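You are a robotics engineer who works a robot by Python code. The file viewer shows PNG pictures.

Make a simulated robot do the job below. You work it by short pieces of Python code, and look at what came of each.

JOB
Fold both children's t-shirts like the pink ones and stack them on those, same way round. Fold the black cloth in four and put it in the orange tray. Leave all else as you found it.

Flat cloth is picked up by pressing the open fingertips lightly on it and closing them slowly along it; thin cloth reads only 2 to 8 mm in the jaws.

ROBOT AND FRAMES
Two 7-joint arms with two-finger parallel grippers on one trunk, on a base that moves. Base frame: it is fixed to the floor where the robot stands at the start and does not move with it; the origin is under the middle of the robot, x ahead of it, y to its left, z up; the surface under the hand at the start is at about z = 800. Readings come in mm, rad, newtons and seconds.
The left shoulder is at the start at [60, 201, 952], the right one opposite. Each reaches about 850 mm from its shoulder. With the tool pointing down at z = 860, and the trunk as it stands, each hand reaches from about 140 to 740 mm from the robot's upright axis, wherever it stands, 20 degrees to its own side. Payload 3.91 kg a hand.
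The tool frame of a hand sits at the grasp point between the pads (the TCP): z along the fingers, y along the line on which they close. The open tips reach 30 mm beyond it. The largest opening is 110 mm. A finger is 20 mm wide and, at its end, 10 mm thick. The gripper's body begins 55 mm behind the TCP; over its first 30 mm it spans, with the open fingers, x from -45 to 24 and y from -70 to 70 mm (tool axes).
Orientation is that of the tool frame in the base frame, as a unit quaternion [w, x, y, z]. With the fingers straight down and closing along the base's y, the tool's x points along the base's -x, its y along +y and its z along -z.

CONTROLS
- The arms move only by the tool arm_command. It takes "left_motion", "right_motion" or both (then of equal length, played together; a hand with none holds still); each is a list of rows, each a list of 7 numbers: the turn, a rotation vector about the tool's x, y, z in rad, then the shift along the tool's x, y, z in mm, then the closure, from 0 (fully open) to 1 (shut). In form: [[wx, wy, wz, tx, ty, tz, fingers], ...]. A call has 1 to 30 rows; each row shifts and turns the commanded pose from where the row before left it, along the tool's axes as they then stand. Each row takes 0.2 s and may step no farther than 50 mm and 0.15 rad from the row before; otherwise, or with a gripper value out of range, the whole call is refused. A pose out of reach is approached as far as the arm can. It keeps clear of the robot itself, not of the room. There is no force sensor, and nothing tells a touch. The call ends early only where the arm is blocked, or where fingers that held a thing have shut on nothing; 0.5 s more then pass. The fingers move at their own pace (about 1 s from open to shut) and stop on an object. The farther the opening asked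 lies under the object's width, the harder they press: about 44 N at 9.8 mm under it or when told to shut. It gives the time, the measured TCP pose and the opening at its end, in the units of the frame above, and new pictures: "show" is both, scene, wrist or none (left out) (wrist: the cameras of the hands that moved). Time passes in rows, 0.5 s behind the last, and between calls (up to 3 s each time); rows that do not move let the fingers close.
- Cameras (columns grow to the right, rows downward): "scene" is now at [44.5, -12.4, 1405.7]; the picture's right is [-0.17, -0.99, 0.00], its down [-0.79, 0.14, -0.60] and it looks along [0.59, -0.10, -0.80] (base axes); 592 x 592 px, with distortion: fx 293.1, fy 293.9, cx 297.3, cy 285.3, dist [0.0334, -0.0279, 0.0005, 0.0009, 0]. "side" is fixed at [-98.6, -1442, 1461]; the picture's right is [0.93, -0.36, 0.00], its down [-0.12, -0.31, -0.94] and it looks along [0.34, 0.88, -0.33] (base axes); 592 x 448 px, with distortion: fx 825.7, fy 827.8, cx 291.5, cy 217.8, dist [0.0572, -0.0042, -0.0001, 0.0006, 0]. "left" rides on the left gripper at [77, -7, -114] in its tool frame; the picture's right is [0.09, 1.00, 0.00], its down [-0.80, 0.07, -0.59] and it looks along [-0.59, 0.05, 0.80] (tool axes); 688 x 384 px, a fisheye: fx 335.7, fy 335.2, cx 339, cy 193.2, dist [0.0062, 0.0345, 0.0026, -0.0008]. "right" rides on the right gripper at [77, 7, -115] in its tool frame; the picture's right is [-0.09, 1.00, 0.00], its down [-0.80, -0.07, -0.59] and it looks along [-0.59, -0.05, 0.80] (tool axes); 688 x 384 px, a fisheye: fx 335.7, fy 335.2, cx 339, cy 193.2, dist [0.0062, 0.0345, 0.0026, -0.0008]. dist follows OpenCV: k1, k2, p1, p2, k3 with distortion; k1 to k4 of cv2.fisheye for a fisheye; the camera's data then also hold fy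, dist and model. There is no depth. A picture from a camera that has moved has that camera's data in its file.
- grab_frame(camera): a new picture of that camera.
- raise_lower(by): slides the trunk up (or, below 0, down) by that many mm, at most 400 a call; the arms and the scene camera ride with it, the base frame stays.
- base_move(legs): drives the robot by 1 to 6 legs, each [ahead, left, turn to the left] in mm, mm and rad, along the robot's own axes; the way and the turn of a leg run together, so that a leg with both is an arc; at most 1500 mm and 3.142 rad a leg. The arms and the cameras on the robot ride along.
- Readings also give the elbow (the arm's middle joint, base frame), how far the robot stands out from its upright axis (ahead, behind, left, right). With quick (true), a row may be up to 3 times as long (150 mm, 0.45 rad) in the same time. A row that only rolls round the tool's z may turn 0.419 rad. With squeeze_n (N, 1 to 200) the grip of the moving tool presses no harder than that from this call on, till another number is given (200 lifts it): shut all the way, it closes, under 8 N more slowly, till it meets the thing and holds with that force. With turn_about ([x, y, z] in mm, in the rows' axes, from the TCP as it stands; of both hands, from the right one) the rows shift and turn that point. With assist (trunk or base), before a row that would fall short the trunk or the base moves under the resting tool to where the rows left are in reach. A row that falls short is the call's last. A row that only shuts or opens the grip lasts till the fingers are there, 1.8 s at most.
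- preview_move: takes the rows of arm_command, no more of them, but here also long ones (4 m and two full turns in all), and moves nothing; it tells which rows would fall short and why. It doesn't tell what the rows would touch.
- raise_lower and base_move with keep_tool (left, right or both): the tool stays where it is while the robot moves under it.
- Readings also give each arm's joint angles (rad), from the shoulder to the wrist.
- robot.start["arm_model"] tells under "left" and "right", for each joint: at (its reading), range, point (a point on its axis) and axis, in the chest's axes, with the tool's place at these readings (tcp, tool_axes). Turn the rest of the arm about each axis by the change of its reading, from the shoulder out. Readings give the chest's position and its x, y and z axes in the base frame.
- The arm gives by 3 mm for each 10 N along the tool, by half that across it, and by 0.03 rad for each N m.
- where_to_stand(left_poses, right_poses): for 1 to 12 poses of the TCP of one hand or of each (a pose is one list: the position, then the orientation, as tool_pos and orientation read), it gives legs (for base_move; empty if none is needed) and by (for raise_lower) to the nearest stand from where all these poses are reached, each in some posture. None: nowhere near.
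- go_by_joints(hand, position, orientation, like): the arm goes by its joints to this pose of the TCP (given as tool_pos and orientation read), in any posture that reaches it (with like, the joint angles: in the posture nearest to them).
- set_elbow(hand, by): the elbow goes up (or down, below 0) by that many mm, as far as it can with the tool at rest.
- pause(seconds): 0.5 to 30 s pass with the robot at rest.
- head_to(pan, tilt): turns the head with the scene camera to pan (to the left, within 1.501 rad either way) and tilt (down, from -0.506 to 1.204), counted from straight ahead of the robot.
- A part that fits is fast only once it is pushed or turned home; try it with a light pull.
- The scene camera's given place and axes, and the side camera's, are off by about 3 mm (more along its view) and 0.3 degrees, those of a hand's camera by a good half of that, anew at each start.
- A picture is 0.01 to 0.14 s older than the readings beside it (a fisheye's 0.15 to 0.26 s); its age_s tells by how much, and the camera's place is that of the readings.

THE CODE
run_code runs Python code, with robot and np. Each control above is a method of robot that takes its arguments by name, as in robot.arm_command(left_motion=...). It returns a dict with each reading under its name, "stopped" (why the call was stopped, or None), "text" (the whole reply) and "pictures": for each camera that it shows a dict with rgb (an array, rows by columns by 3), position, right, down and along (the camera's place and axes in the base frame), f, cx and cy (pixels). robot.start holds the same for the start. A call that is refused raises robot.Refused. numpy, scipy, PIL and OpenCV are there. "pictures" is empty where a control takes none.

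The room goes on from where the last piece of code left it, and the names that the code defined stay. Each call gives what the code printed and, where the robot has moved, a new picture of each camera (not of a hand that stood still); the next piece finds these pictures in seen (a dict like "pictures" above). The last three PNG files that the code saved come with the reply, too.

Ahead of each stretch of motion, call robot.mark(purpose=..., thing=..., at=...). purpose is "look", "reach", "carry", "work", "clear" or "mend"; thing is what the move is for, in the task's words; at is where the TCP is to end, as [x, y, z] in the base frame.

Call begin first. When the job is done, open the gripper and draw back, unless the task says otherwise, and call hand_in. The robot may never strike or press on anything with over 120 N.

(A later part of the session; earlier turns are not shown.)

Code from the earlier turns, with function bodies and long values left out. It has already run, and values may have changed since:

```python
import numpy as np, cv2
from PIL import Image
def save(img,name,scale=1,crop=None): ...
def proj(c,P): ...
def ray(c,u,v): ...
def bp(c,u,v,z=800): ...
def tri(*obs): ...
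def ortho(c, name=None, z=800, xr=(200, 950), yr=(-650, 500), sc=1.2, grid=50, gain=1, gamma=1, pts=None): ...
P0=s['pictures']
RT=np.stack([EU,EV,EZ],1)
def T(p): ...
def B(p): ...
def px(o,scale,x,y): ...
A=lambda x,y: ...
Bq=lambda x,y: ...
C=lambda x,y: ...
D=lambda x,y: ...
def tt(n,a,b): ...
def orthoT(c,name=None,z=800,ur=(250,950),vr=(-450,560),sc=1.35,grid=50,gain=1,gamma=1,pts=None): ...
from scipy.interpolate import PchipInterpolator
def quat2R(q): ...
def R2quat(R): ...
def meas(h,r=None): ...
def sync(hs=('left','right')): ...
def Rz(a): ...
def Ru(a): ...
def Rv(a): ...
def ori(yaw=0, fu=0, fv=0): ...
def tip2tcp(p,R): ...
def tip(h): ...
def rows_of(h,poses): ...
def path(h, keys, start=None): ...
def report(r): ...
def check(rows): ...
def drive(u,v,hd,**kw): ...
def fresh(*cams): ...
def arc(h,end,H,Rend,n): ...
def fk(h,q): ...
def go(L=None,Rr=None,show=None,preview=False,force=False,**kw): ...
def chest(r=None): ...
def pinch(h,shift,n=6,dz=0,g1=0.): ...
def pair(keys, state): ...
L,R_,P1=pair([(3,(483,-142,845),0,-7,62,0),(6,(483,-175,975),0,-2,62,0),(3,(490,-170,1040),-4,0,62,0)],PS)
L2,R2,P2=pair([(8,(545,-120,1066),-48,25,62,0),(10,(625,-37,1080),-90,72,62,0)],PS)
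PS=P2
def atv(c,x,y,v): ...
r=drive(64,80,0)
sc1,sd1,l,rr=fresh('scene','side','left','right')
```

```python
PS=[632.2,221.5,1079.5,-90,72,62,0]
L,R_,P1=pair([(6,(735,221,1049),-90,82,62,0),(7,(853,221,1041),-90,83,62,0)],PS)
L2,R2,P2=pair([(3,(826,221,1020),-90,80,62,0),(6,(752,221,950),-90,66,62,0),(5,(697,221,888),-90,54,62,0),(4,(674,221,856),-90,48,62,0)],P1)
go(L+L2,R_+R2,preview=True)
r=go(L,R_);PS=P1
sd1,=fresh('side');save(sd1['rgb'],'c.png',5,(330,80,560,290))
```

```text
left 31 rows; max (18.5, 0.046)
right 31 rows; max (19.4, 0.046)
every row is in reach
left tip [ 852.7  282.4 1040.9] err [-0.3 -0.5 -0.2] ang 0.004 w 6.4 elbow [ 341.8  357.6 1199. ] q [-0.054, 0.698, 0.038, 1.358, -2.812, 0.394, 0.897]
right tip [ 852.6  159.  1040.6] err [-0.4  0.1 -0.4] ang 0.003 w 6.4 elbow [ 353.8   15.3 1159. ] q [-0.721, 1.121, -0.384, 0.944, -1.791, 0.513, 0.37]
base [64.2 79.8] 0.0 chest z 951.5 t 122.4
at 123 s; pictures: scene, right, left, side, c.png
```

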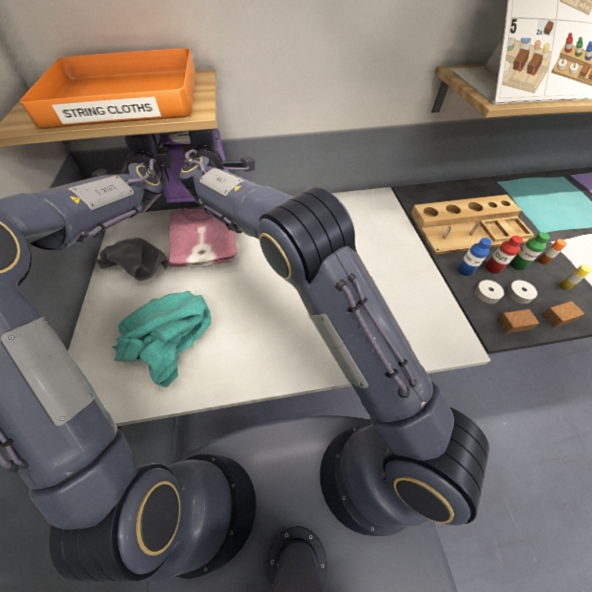

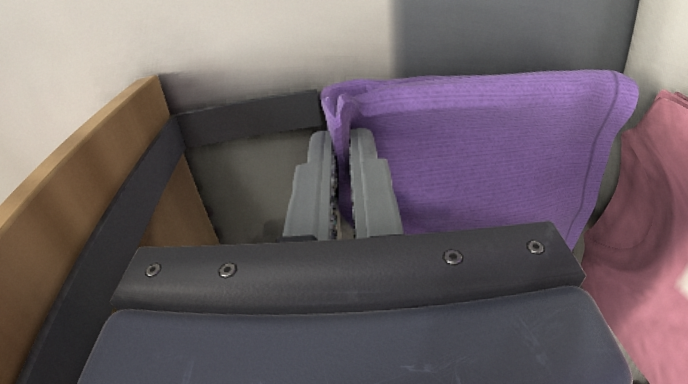

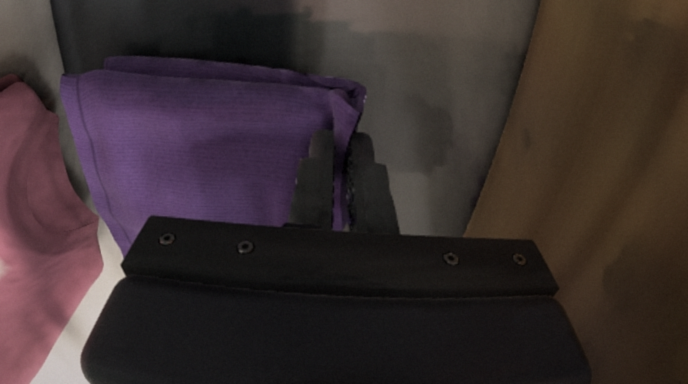

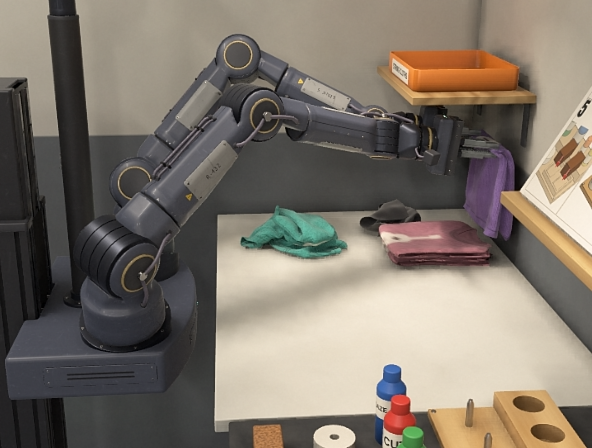

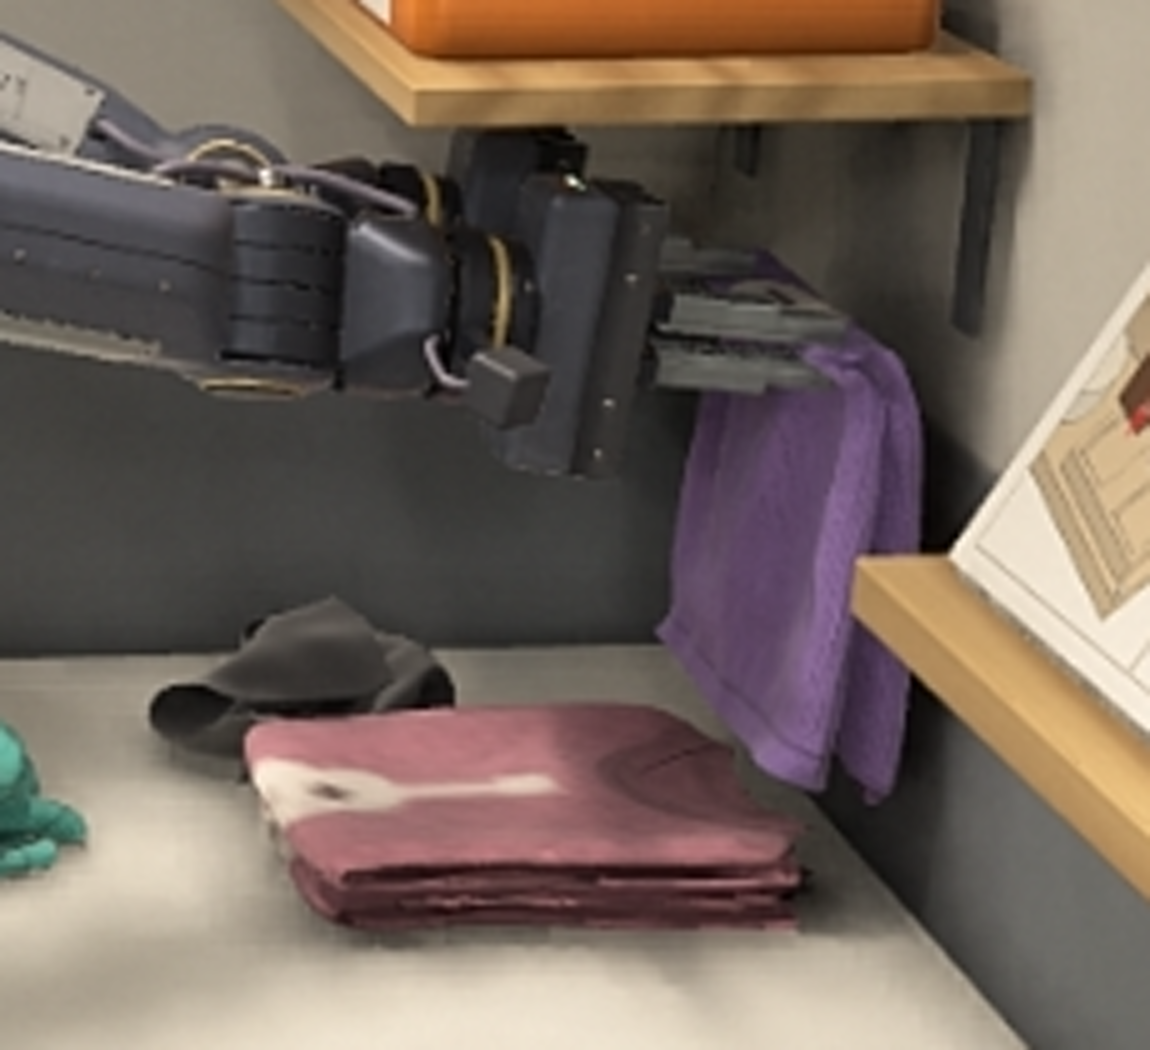

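```python
print('hem R',atv(sd1,493,238,138),'hem L',atv(sd1,461.5,206.5,312),'neck',atv(sd1,504.5,240.5,172))
L,R_,P1=pair([(3,(838,221,1017),-90,82,62,0),(3,(806,221,999),-90,77,62,0),(5,(752,221,950),-90,66,62,0)],PS)
r=go(L,R_);PS=P1
sd1,=fresh('side');save(sd1['rgb'],'c.png',6,(330,110,530,290))
```

```text
hem R [854.5 138.  859.3] hem L [837.6 312.  869.6] neck [891.6 172.  839.7]
left tip [751.9 282.4 950.3] err [-0.2 -0.5  0.2] ang 0.006 w 6.4 elbow [ 296.3  360.  1232. ] q [-0.124, 0.534, -0.068, 1.737, -2.578, 0.347, 0.77]
right tip [751.2 159.6 950.1] err [-0.9  0.5 -0. ] ang 0.004 w 6.4 elbow [3.143e+02 7.000e-01 1.203e+03] q [-0.819, 0.962, -0.319, 1.361, -1.644, 0.557, 0.335]
base [64.2 79.8] 0.0 chest z 951.5 t 126.8
at 127 s; pictures: scene, right, left, side, c.png
```

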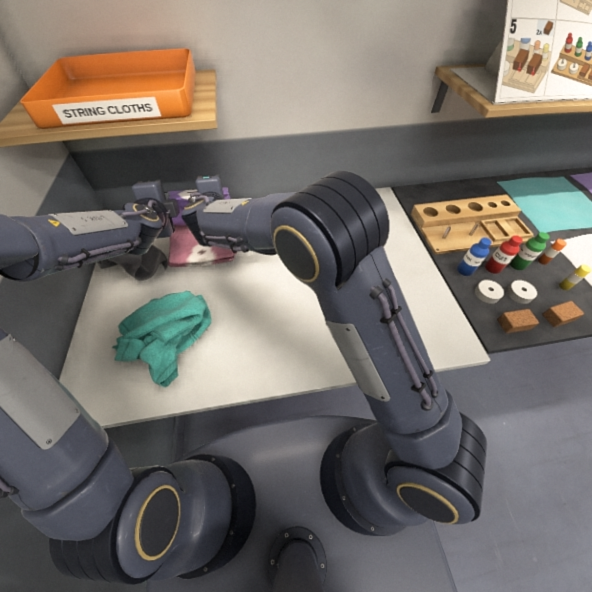

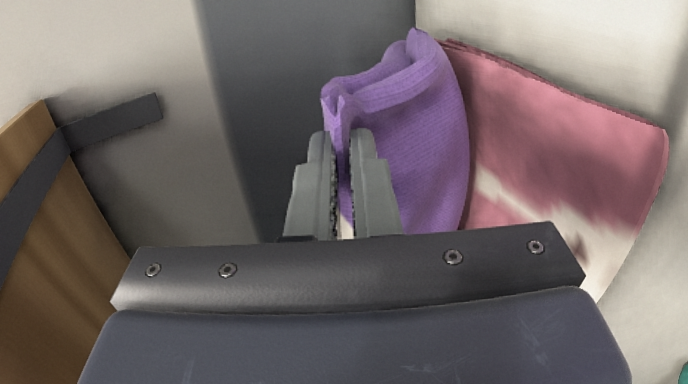

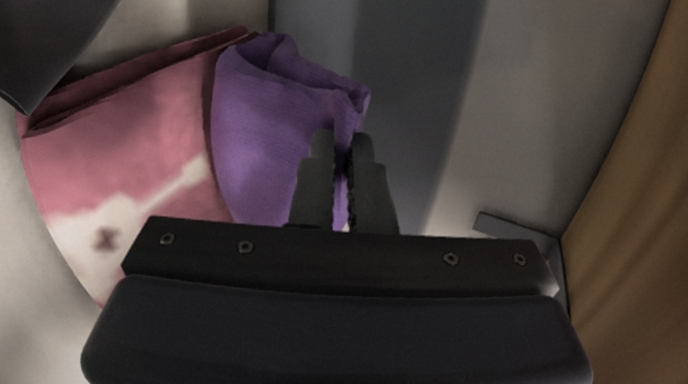

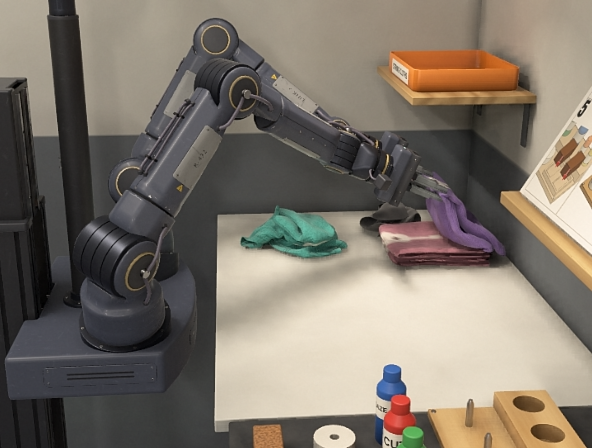

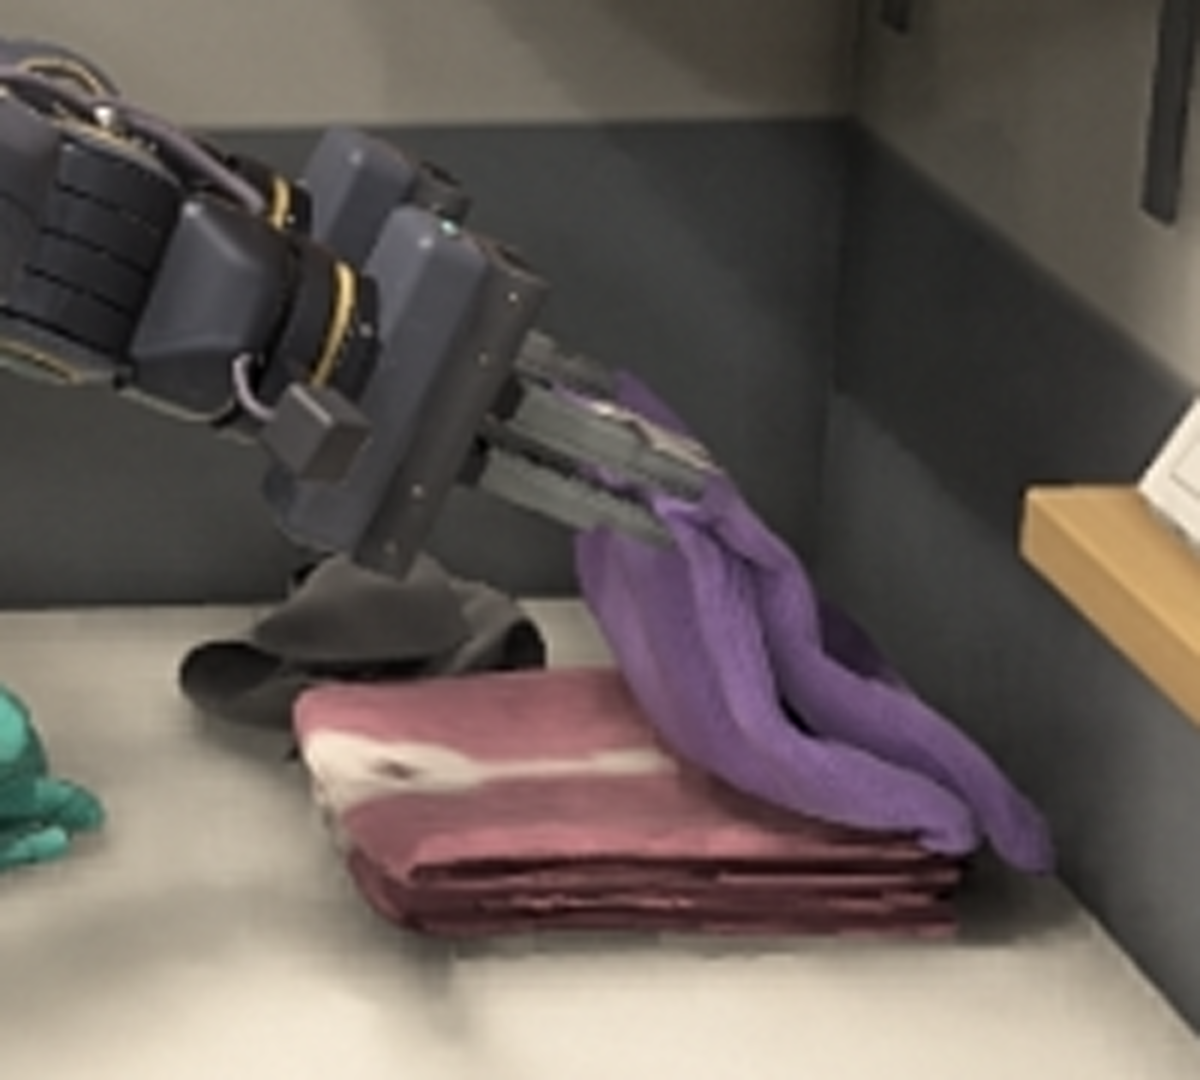

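```python
L,R_,P1=pair([(5,(700,221,912),-90,56,62,0),(5,(670,221,862),-90,50,62,0)],PS)
r=go(L,R_);PS=P1
sd1,=fresh('side');save(sd1['rgb'],'c.png',6,(320,130,520,290))
```

```text
left tip [669.9 282.4 862.1] err [-0.1 -0.6  0.1] ang 0.005 w 6.4 elbow [ 283.5  339.6 1243. ] q [-0.271, 0.51, -0.269, 1.939, -2.353, 0.239, 0.646]
right tip [669.8 158.5 861.4] err [-0.1 -0.5 -0.5] ang 0.005 w 6.4 elbow [ 311.    -9.6 1210. ] q [-0.81, 0.923, -0.215, 1.557, -1.421, 0.576, 0.209]
base [64.2 79.8] -0.1 chest z 950.9 t 132.9
at 133 s; pictures: scene, right, left, side, c.png
```

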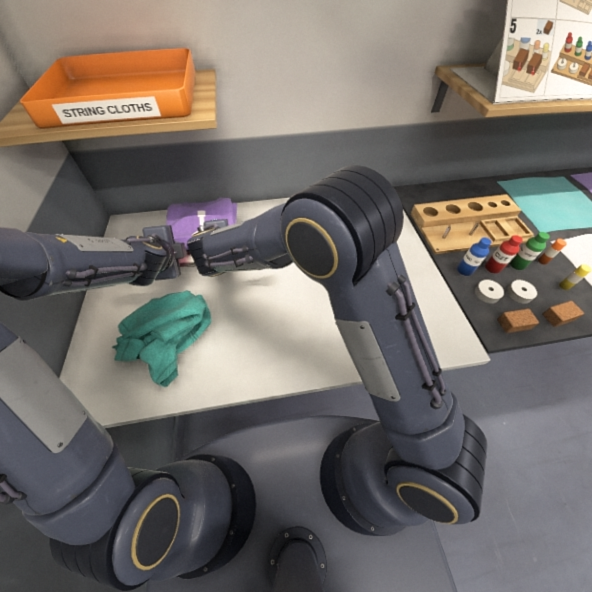

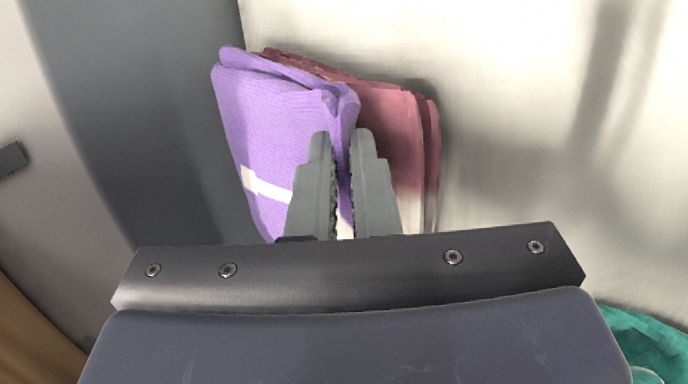

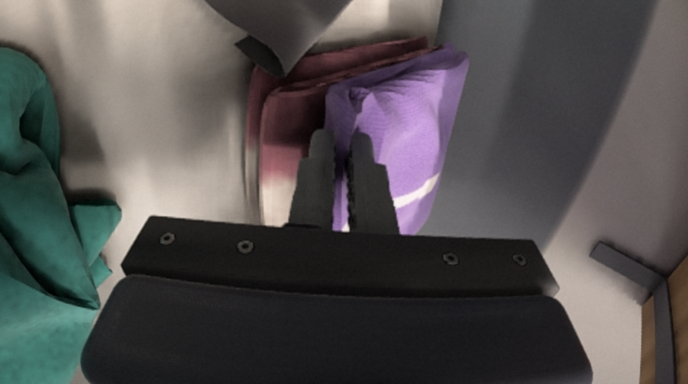

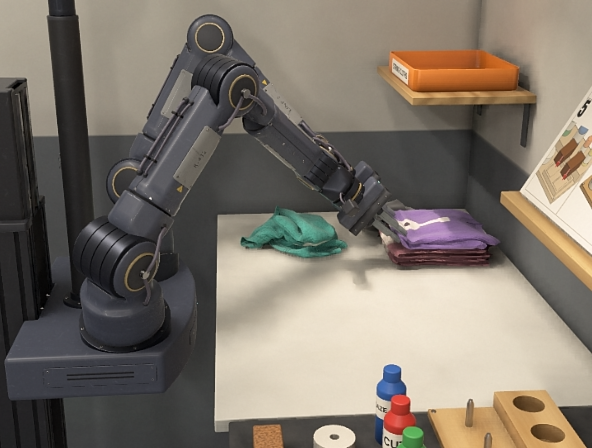

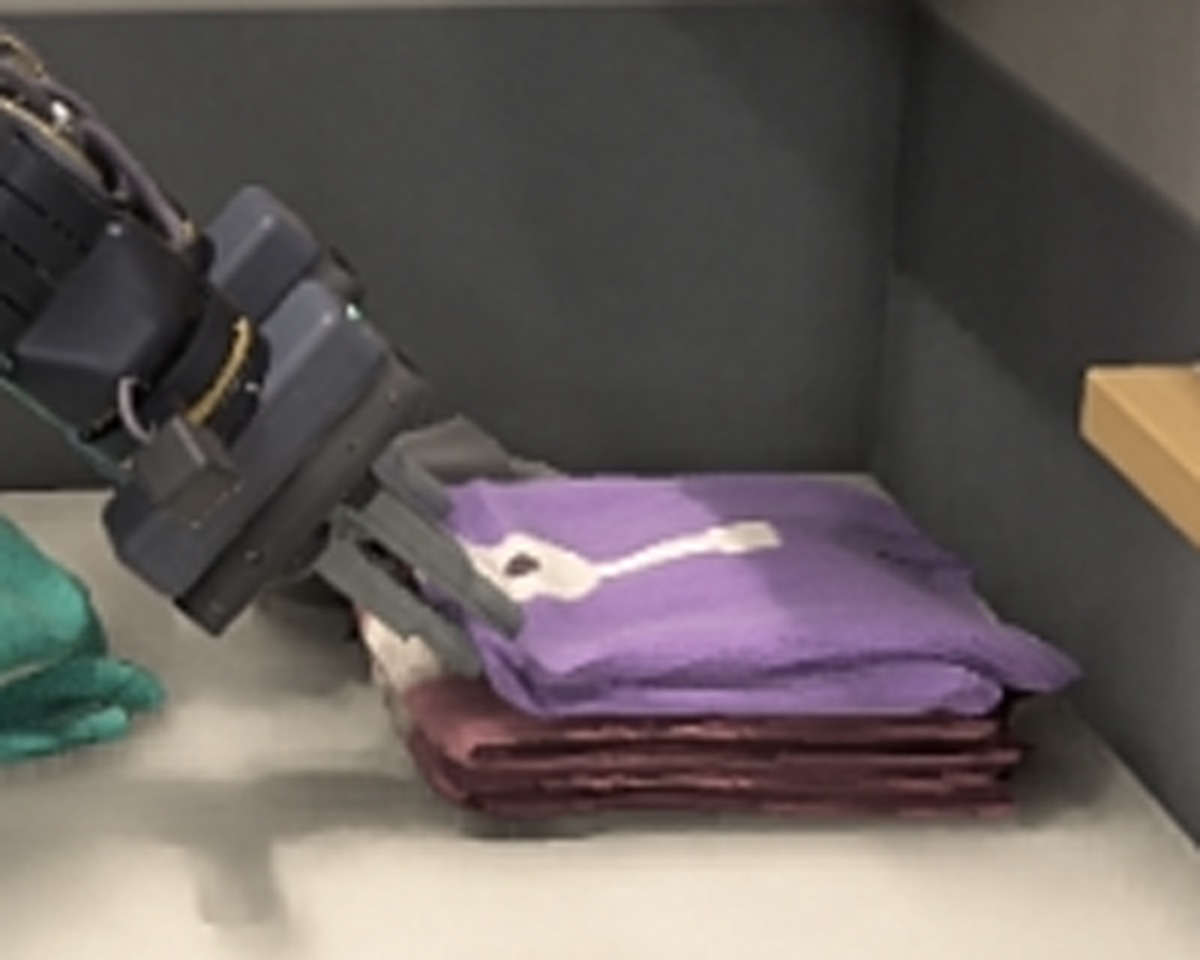

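```python
L,R_,P1=pair([(3,(661,221,853),-90,50,62,0)],PS)
r=go(L,R_);PS=P1
robot.mark(purpose='clear',thing="purple t-shirt",at=B([570,221,960]).tolist())
L,R_,P1=pair([(3,(661,221,857),-90,50,62,26),(1,(661,221,857),-90,50,62,26),(4,(622,221,885),-90,48,62,32),(5,(575,221,965),-90,30,70,40)],PS)
r=go(L,R_);PS=P1
sc1,sd1,l,rr=fresh('scene','side','left','right');save(sd1['rgb'],'c.png',7,(350,180,520,290))
```

```text
left tip [661.5 282.6 854.9] err [ 0.5 -0.3  1.8] ang 0.006 w 6.4 elbow [ 284.8  349.3 1241. ] q [-0.211, 0.504, -0.202, 1.976, -2.419, 0.284, 0.689]
right tip [661.1 158.8 853.8] err [ 0.1 -0.3  0.8] ang 0.003 w 6.4 elbow [ 307.4   -4.4 1210. ] q [-0.831, 0.929, -0.23, 1.59, -1.459, 0.567, 0.276]
base [64.2 79.8] -0.1 chest z 950.9 t 136.4
left tip [574.9 290.6 964.9] err [-0.1 -0.5 -0.1] ang 0.004 w 39.6 elbow [ 173.9  376.5 1271. ] q [-0.375, 0.155, -0.201, 1.834, -0.557, 0.744, -1.147]
right tip [575. 151. 965.] err [ 0.1 -0.2  0. ] ang 0.006 w 39.6 elbow [ 275.5  -91.8 1252. ] q [-0.721, 0.637, 0.096, 1.477, -0.792, 1.023, -0.443]
base [64.2 79.8] 0.0 chest z 951.0 t 140.1
at 140 s; pictures: scene, right, left, side, c.png
```

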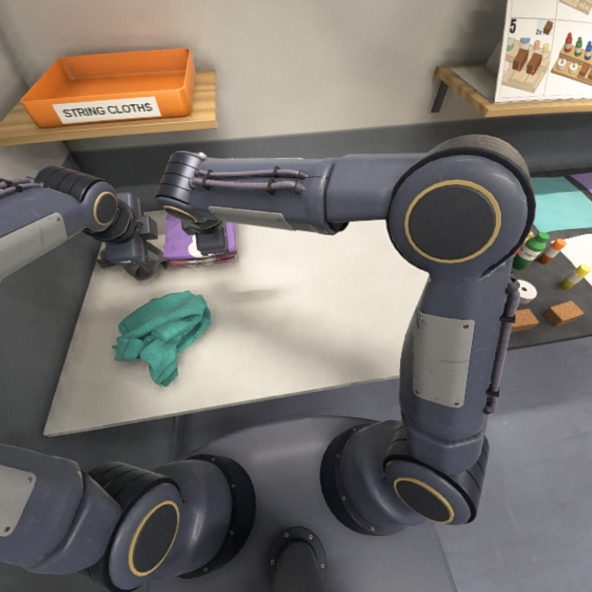

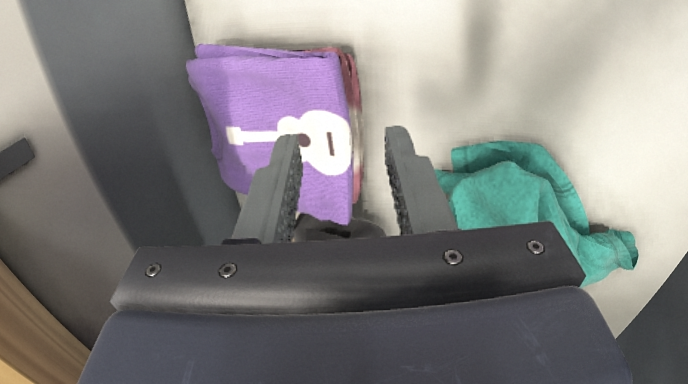

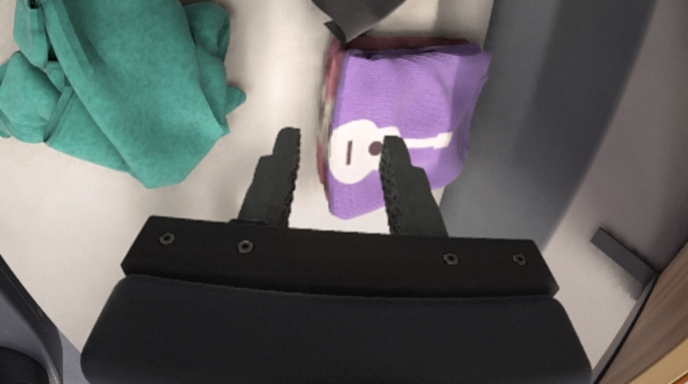

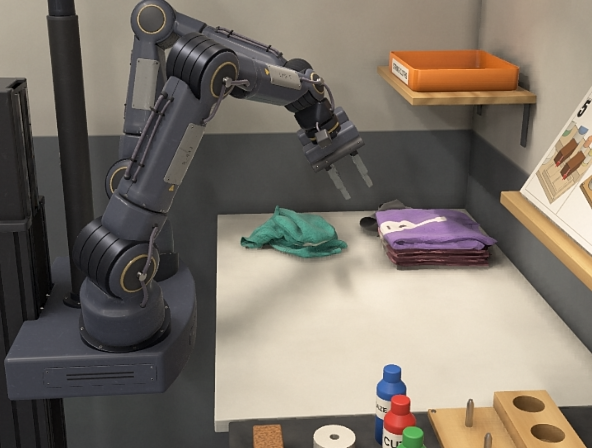

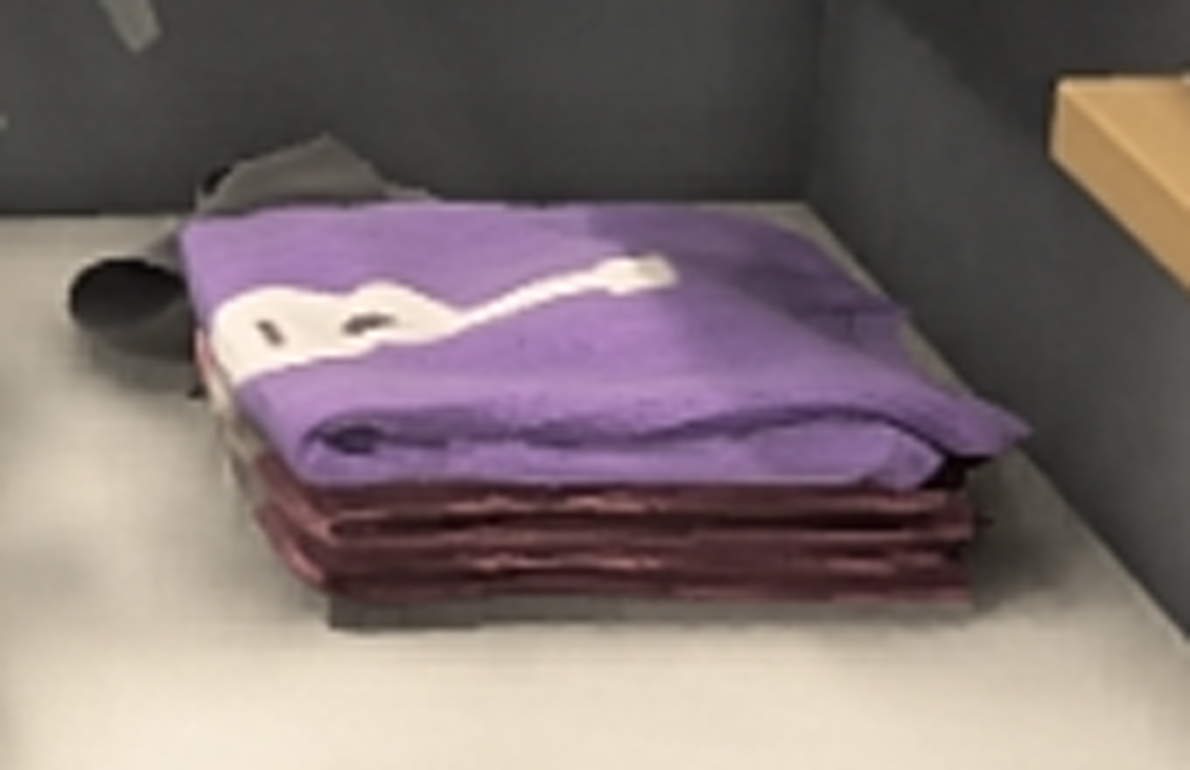

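```python
def t3(n,*o):
    p,e=tri(*o);print(n,T(p),e)
t3('guitar head',(rr,234,135),(sd1,441.5,218.5),(l,446,139))
t3('hole',(rr,304,141),(sd1,402,226),(l,376,148))
save(l['rgb'],'a.png',5,(0,0,260,200));save(sc1['rgb'],'b.png',10,(105,282,222,392));save(rr['rgb'],'c.png',5,(420,120,660,300))
G1=dict(l=l,rr=rr,sc=sc1,sd=sd1)
```

```text
guitar head [766.3 218.4 876.9] [2.4, 1.2, 2.1]
hole [680.8 216.7 864.1] [3.2, 2.2, 2.3]
at 140 s; pictures: a.png, b.png, c.png
```

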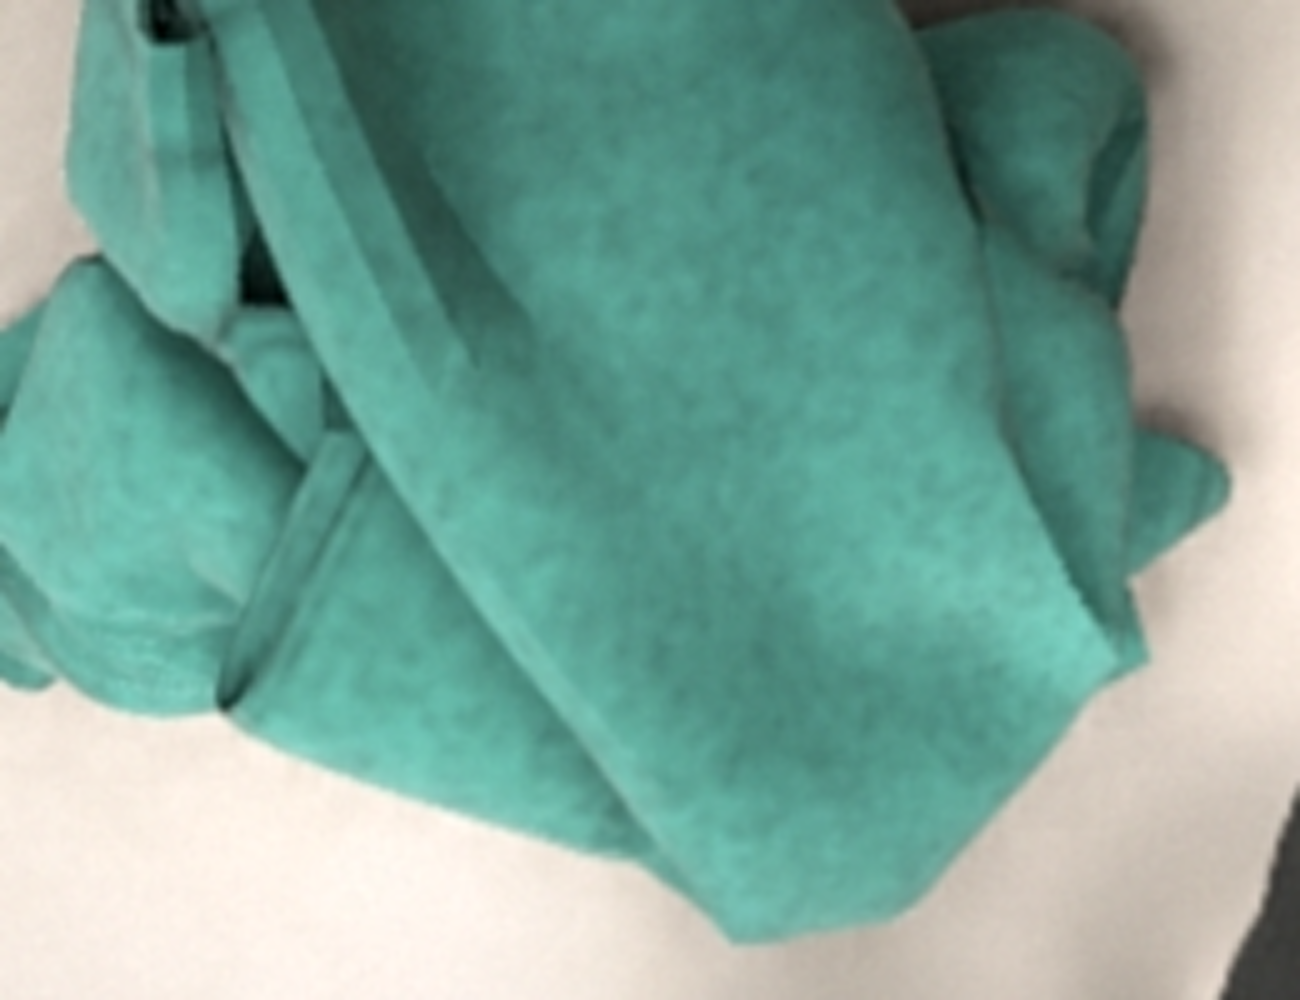

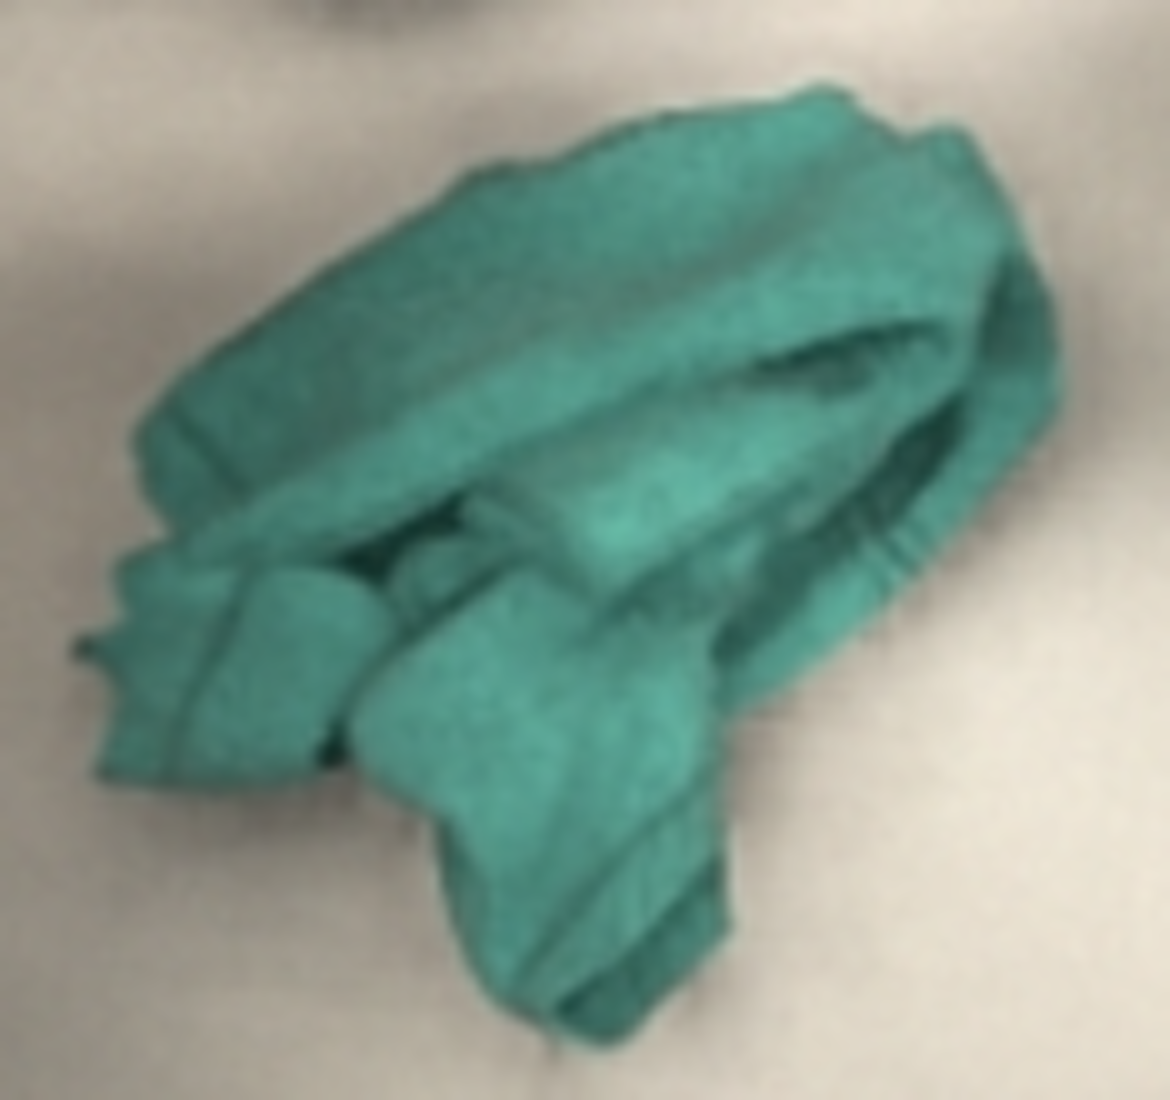

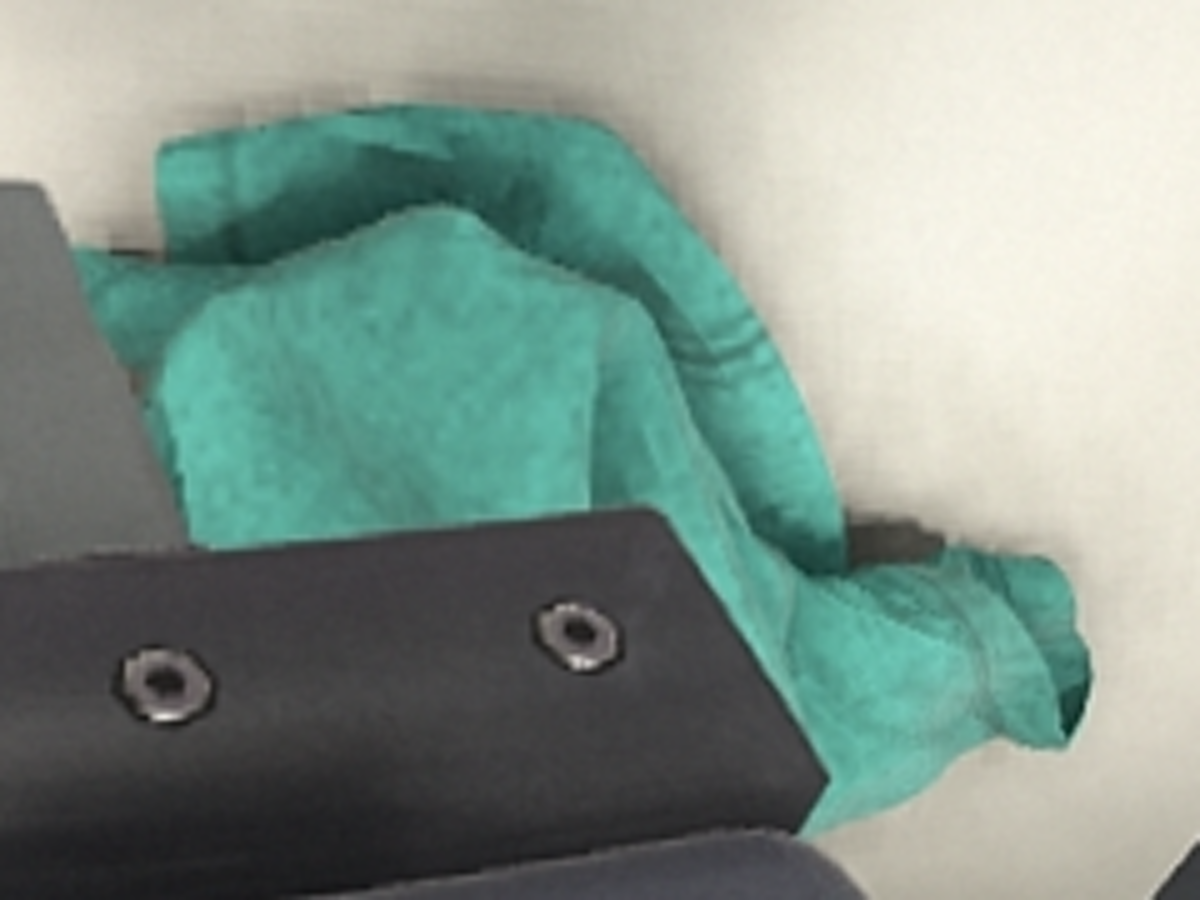

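```python
save(P0['right']['rgb'],'a.png',7,(465,75,615,230));save(sd1['rgb'],'b.png',10,(232,198,355,266))
im=P0['left']['rgb'];g=cv2.createCLAHE(3,(3,3)).apply(cv2.resize(im[60:240,200:410,1],None,fx=6,fy=6,interpolation=cv2.INTER_CUBIC));Image.fromarray(g).save('c.png')
```

```text
at 140 s; pictures: a.png, b.png, c.png
```

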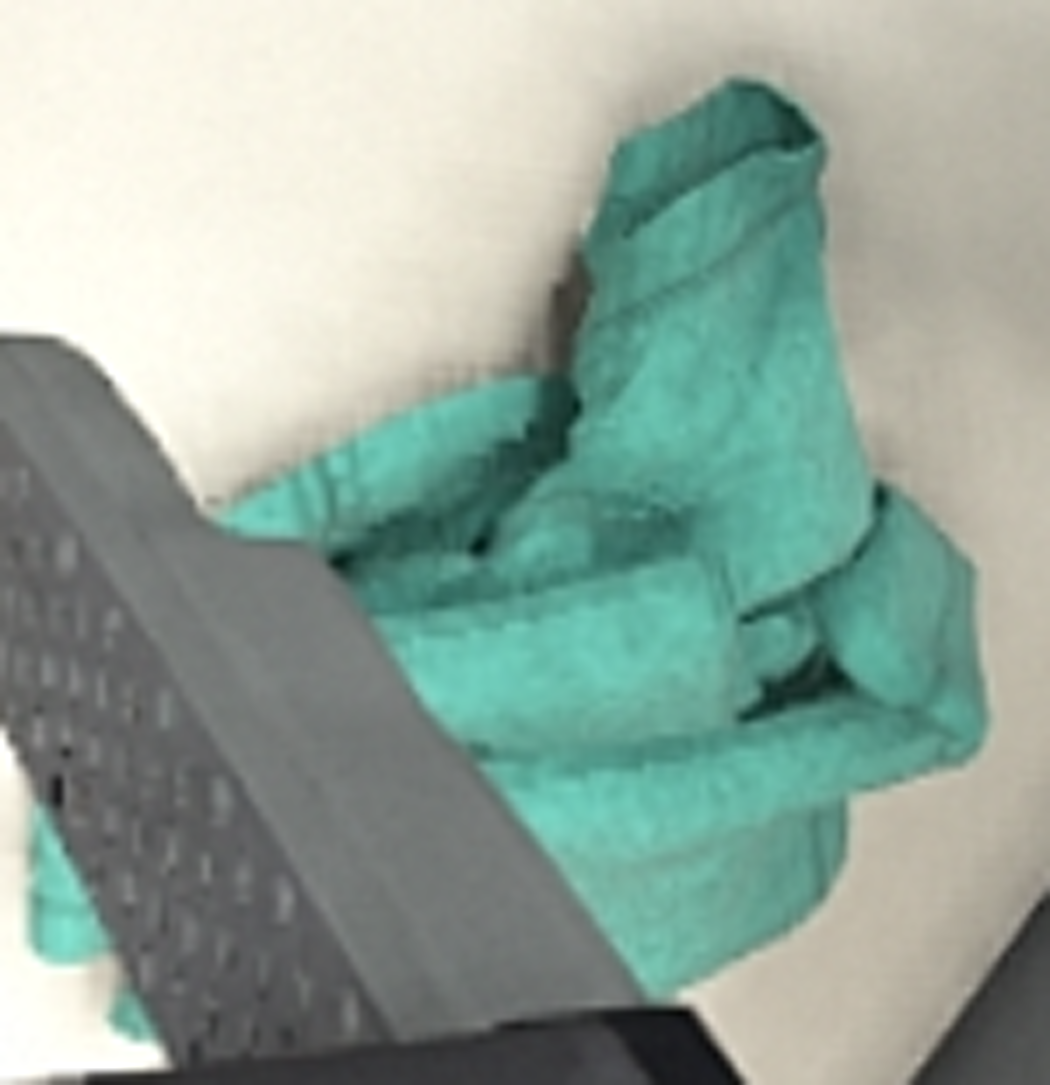

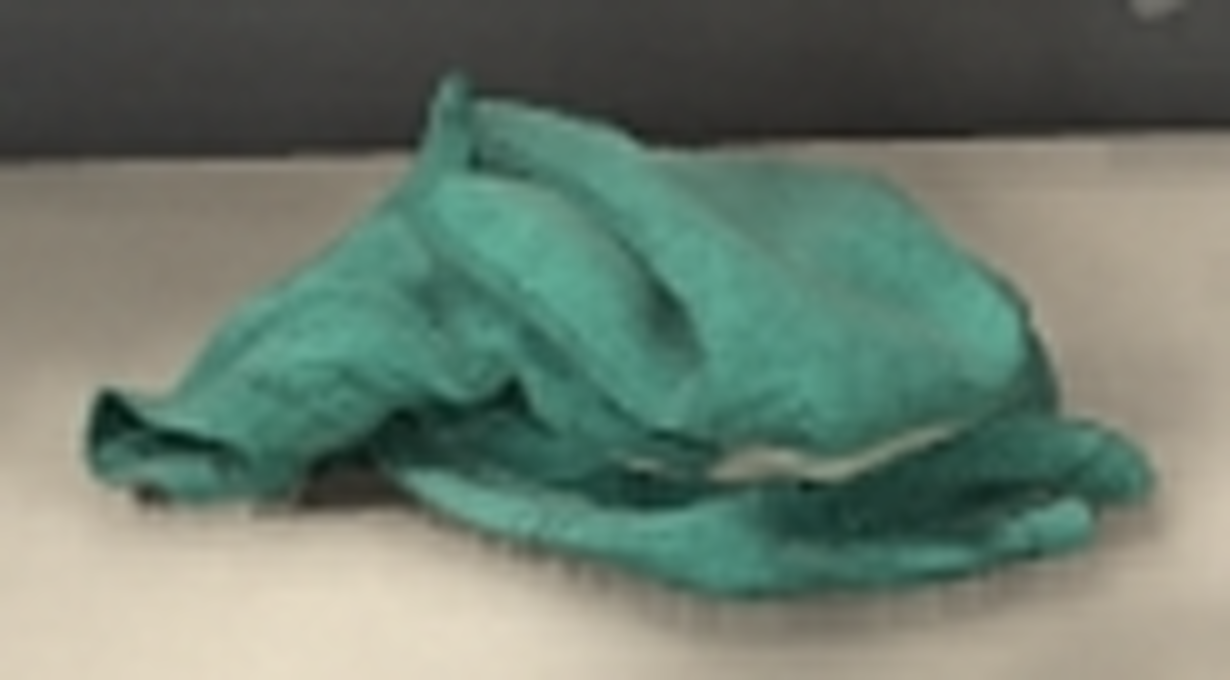

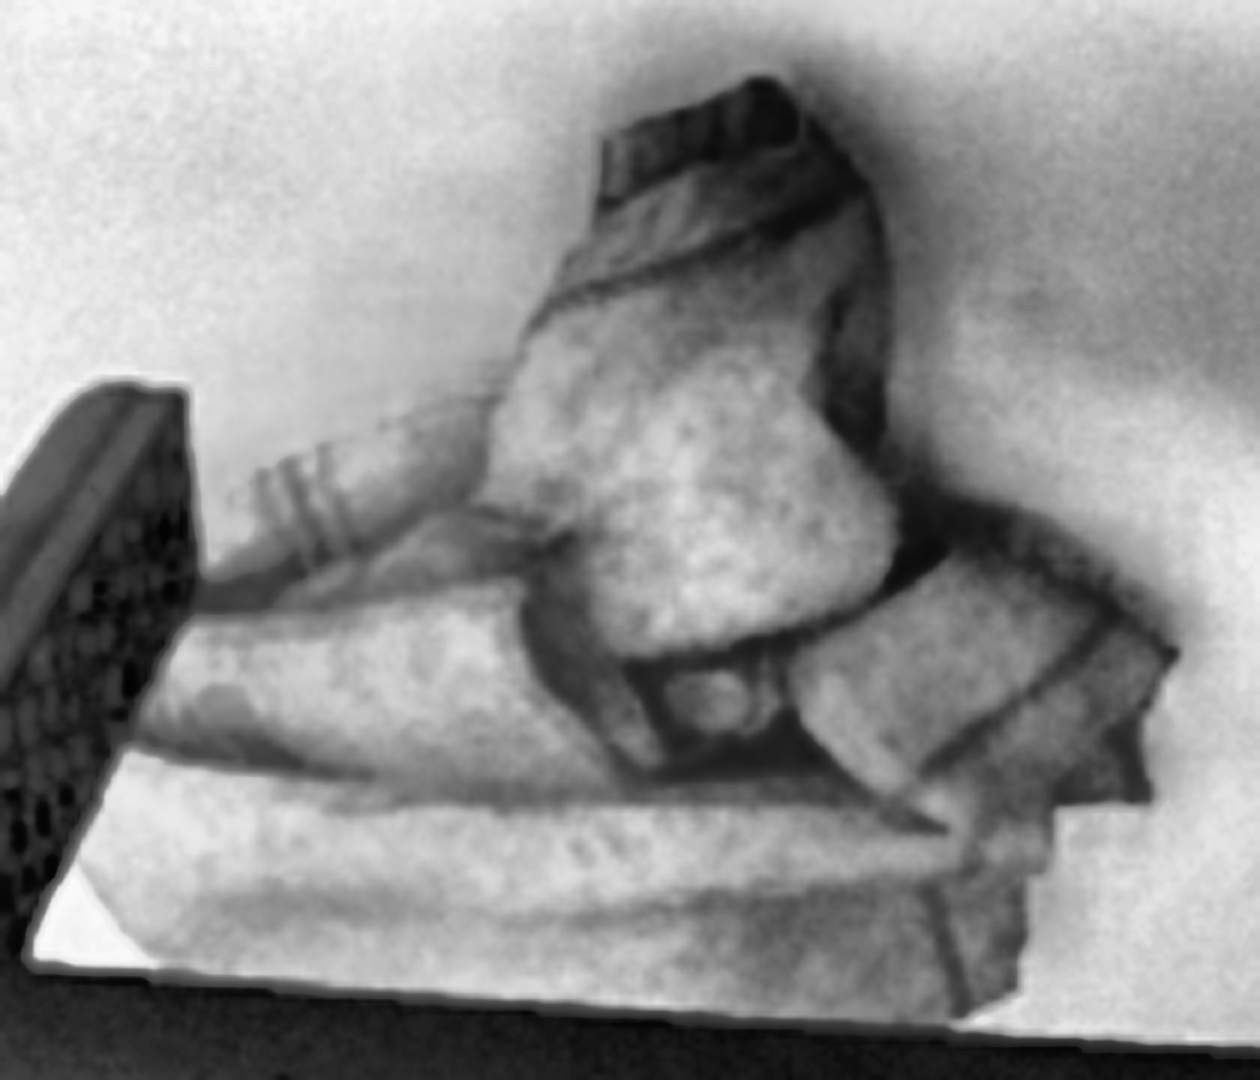

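```python
t3('A tip',(P0['left'],327.1,72.6),(P0['right'],570.3,86),(sc1,164.8,386.3))
t3('A left',(P0['left'],300.4,82.9),(P0['right'],552.4,96),(sc1,177.5,374.5))
t3('A top end',(P0['left'],333.5,82),(P0['right'],581,95.7),(sc1,159.5,383),(sd1,242,236.7))
robot.mark(purpose='reach',thing="green t-shirt, hem corner",at=B([355,300,850]).tolist())
L=path('left',[(6,(455,300,960),ori(-85,12),46),(6,(362,300,905),ori(-80,0),46)])
R_=path('right',[(6,(520,0,985),ori(90,15,15),50),(6,(450,-110,990),ori(90,0,35),60)])
r=go(L,R_)
sc1,sd1,l,rr=fresh('scene','side','left','right');save(l['rgb'],'a.png',4,(200,0,540,240))
```

```text
A tip [341.2 296.5 806.9] [1.1, 2.3, 2.7]
A left [361.2 275.1 806.5] [2.4, 1.6, 3.7]
A top end [344.9 304.9 818.1] [1.0, 3.0, 3.7, 2.6]
left tip [362.  298.8 904.8] err [-0.  -1.1 -0.2] ang 0.002 w 45.6 elbow [  94.3  406.5 1263. ] q [-0.374, -0.098, -0.166, 2.176, -0.391, 1.162, -1.014]
right tip [ 449.8 -110.7  990.7] err [-0.3 -0.7  0.7] ang 0.002 w 59.6 elbow [ 147.2 -241.5 1267. ] q [0.148, 0.068, 0.042, 1.751, 0.264, 1.356, -1.738]
base [64.2 79.8] 0.0 chest z 951.0 t 143.0
at 143 s; pictures: scene, right, left, side, a.png
```

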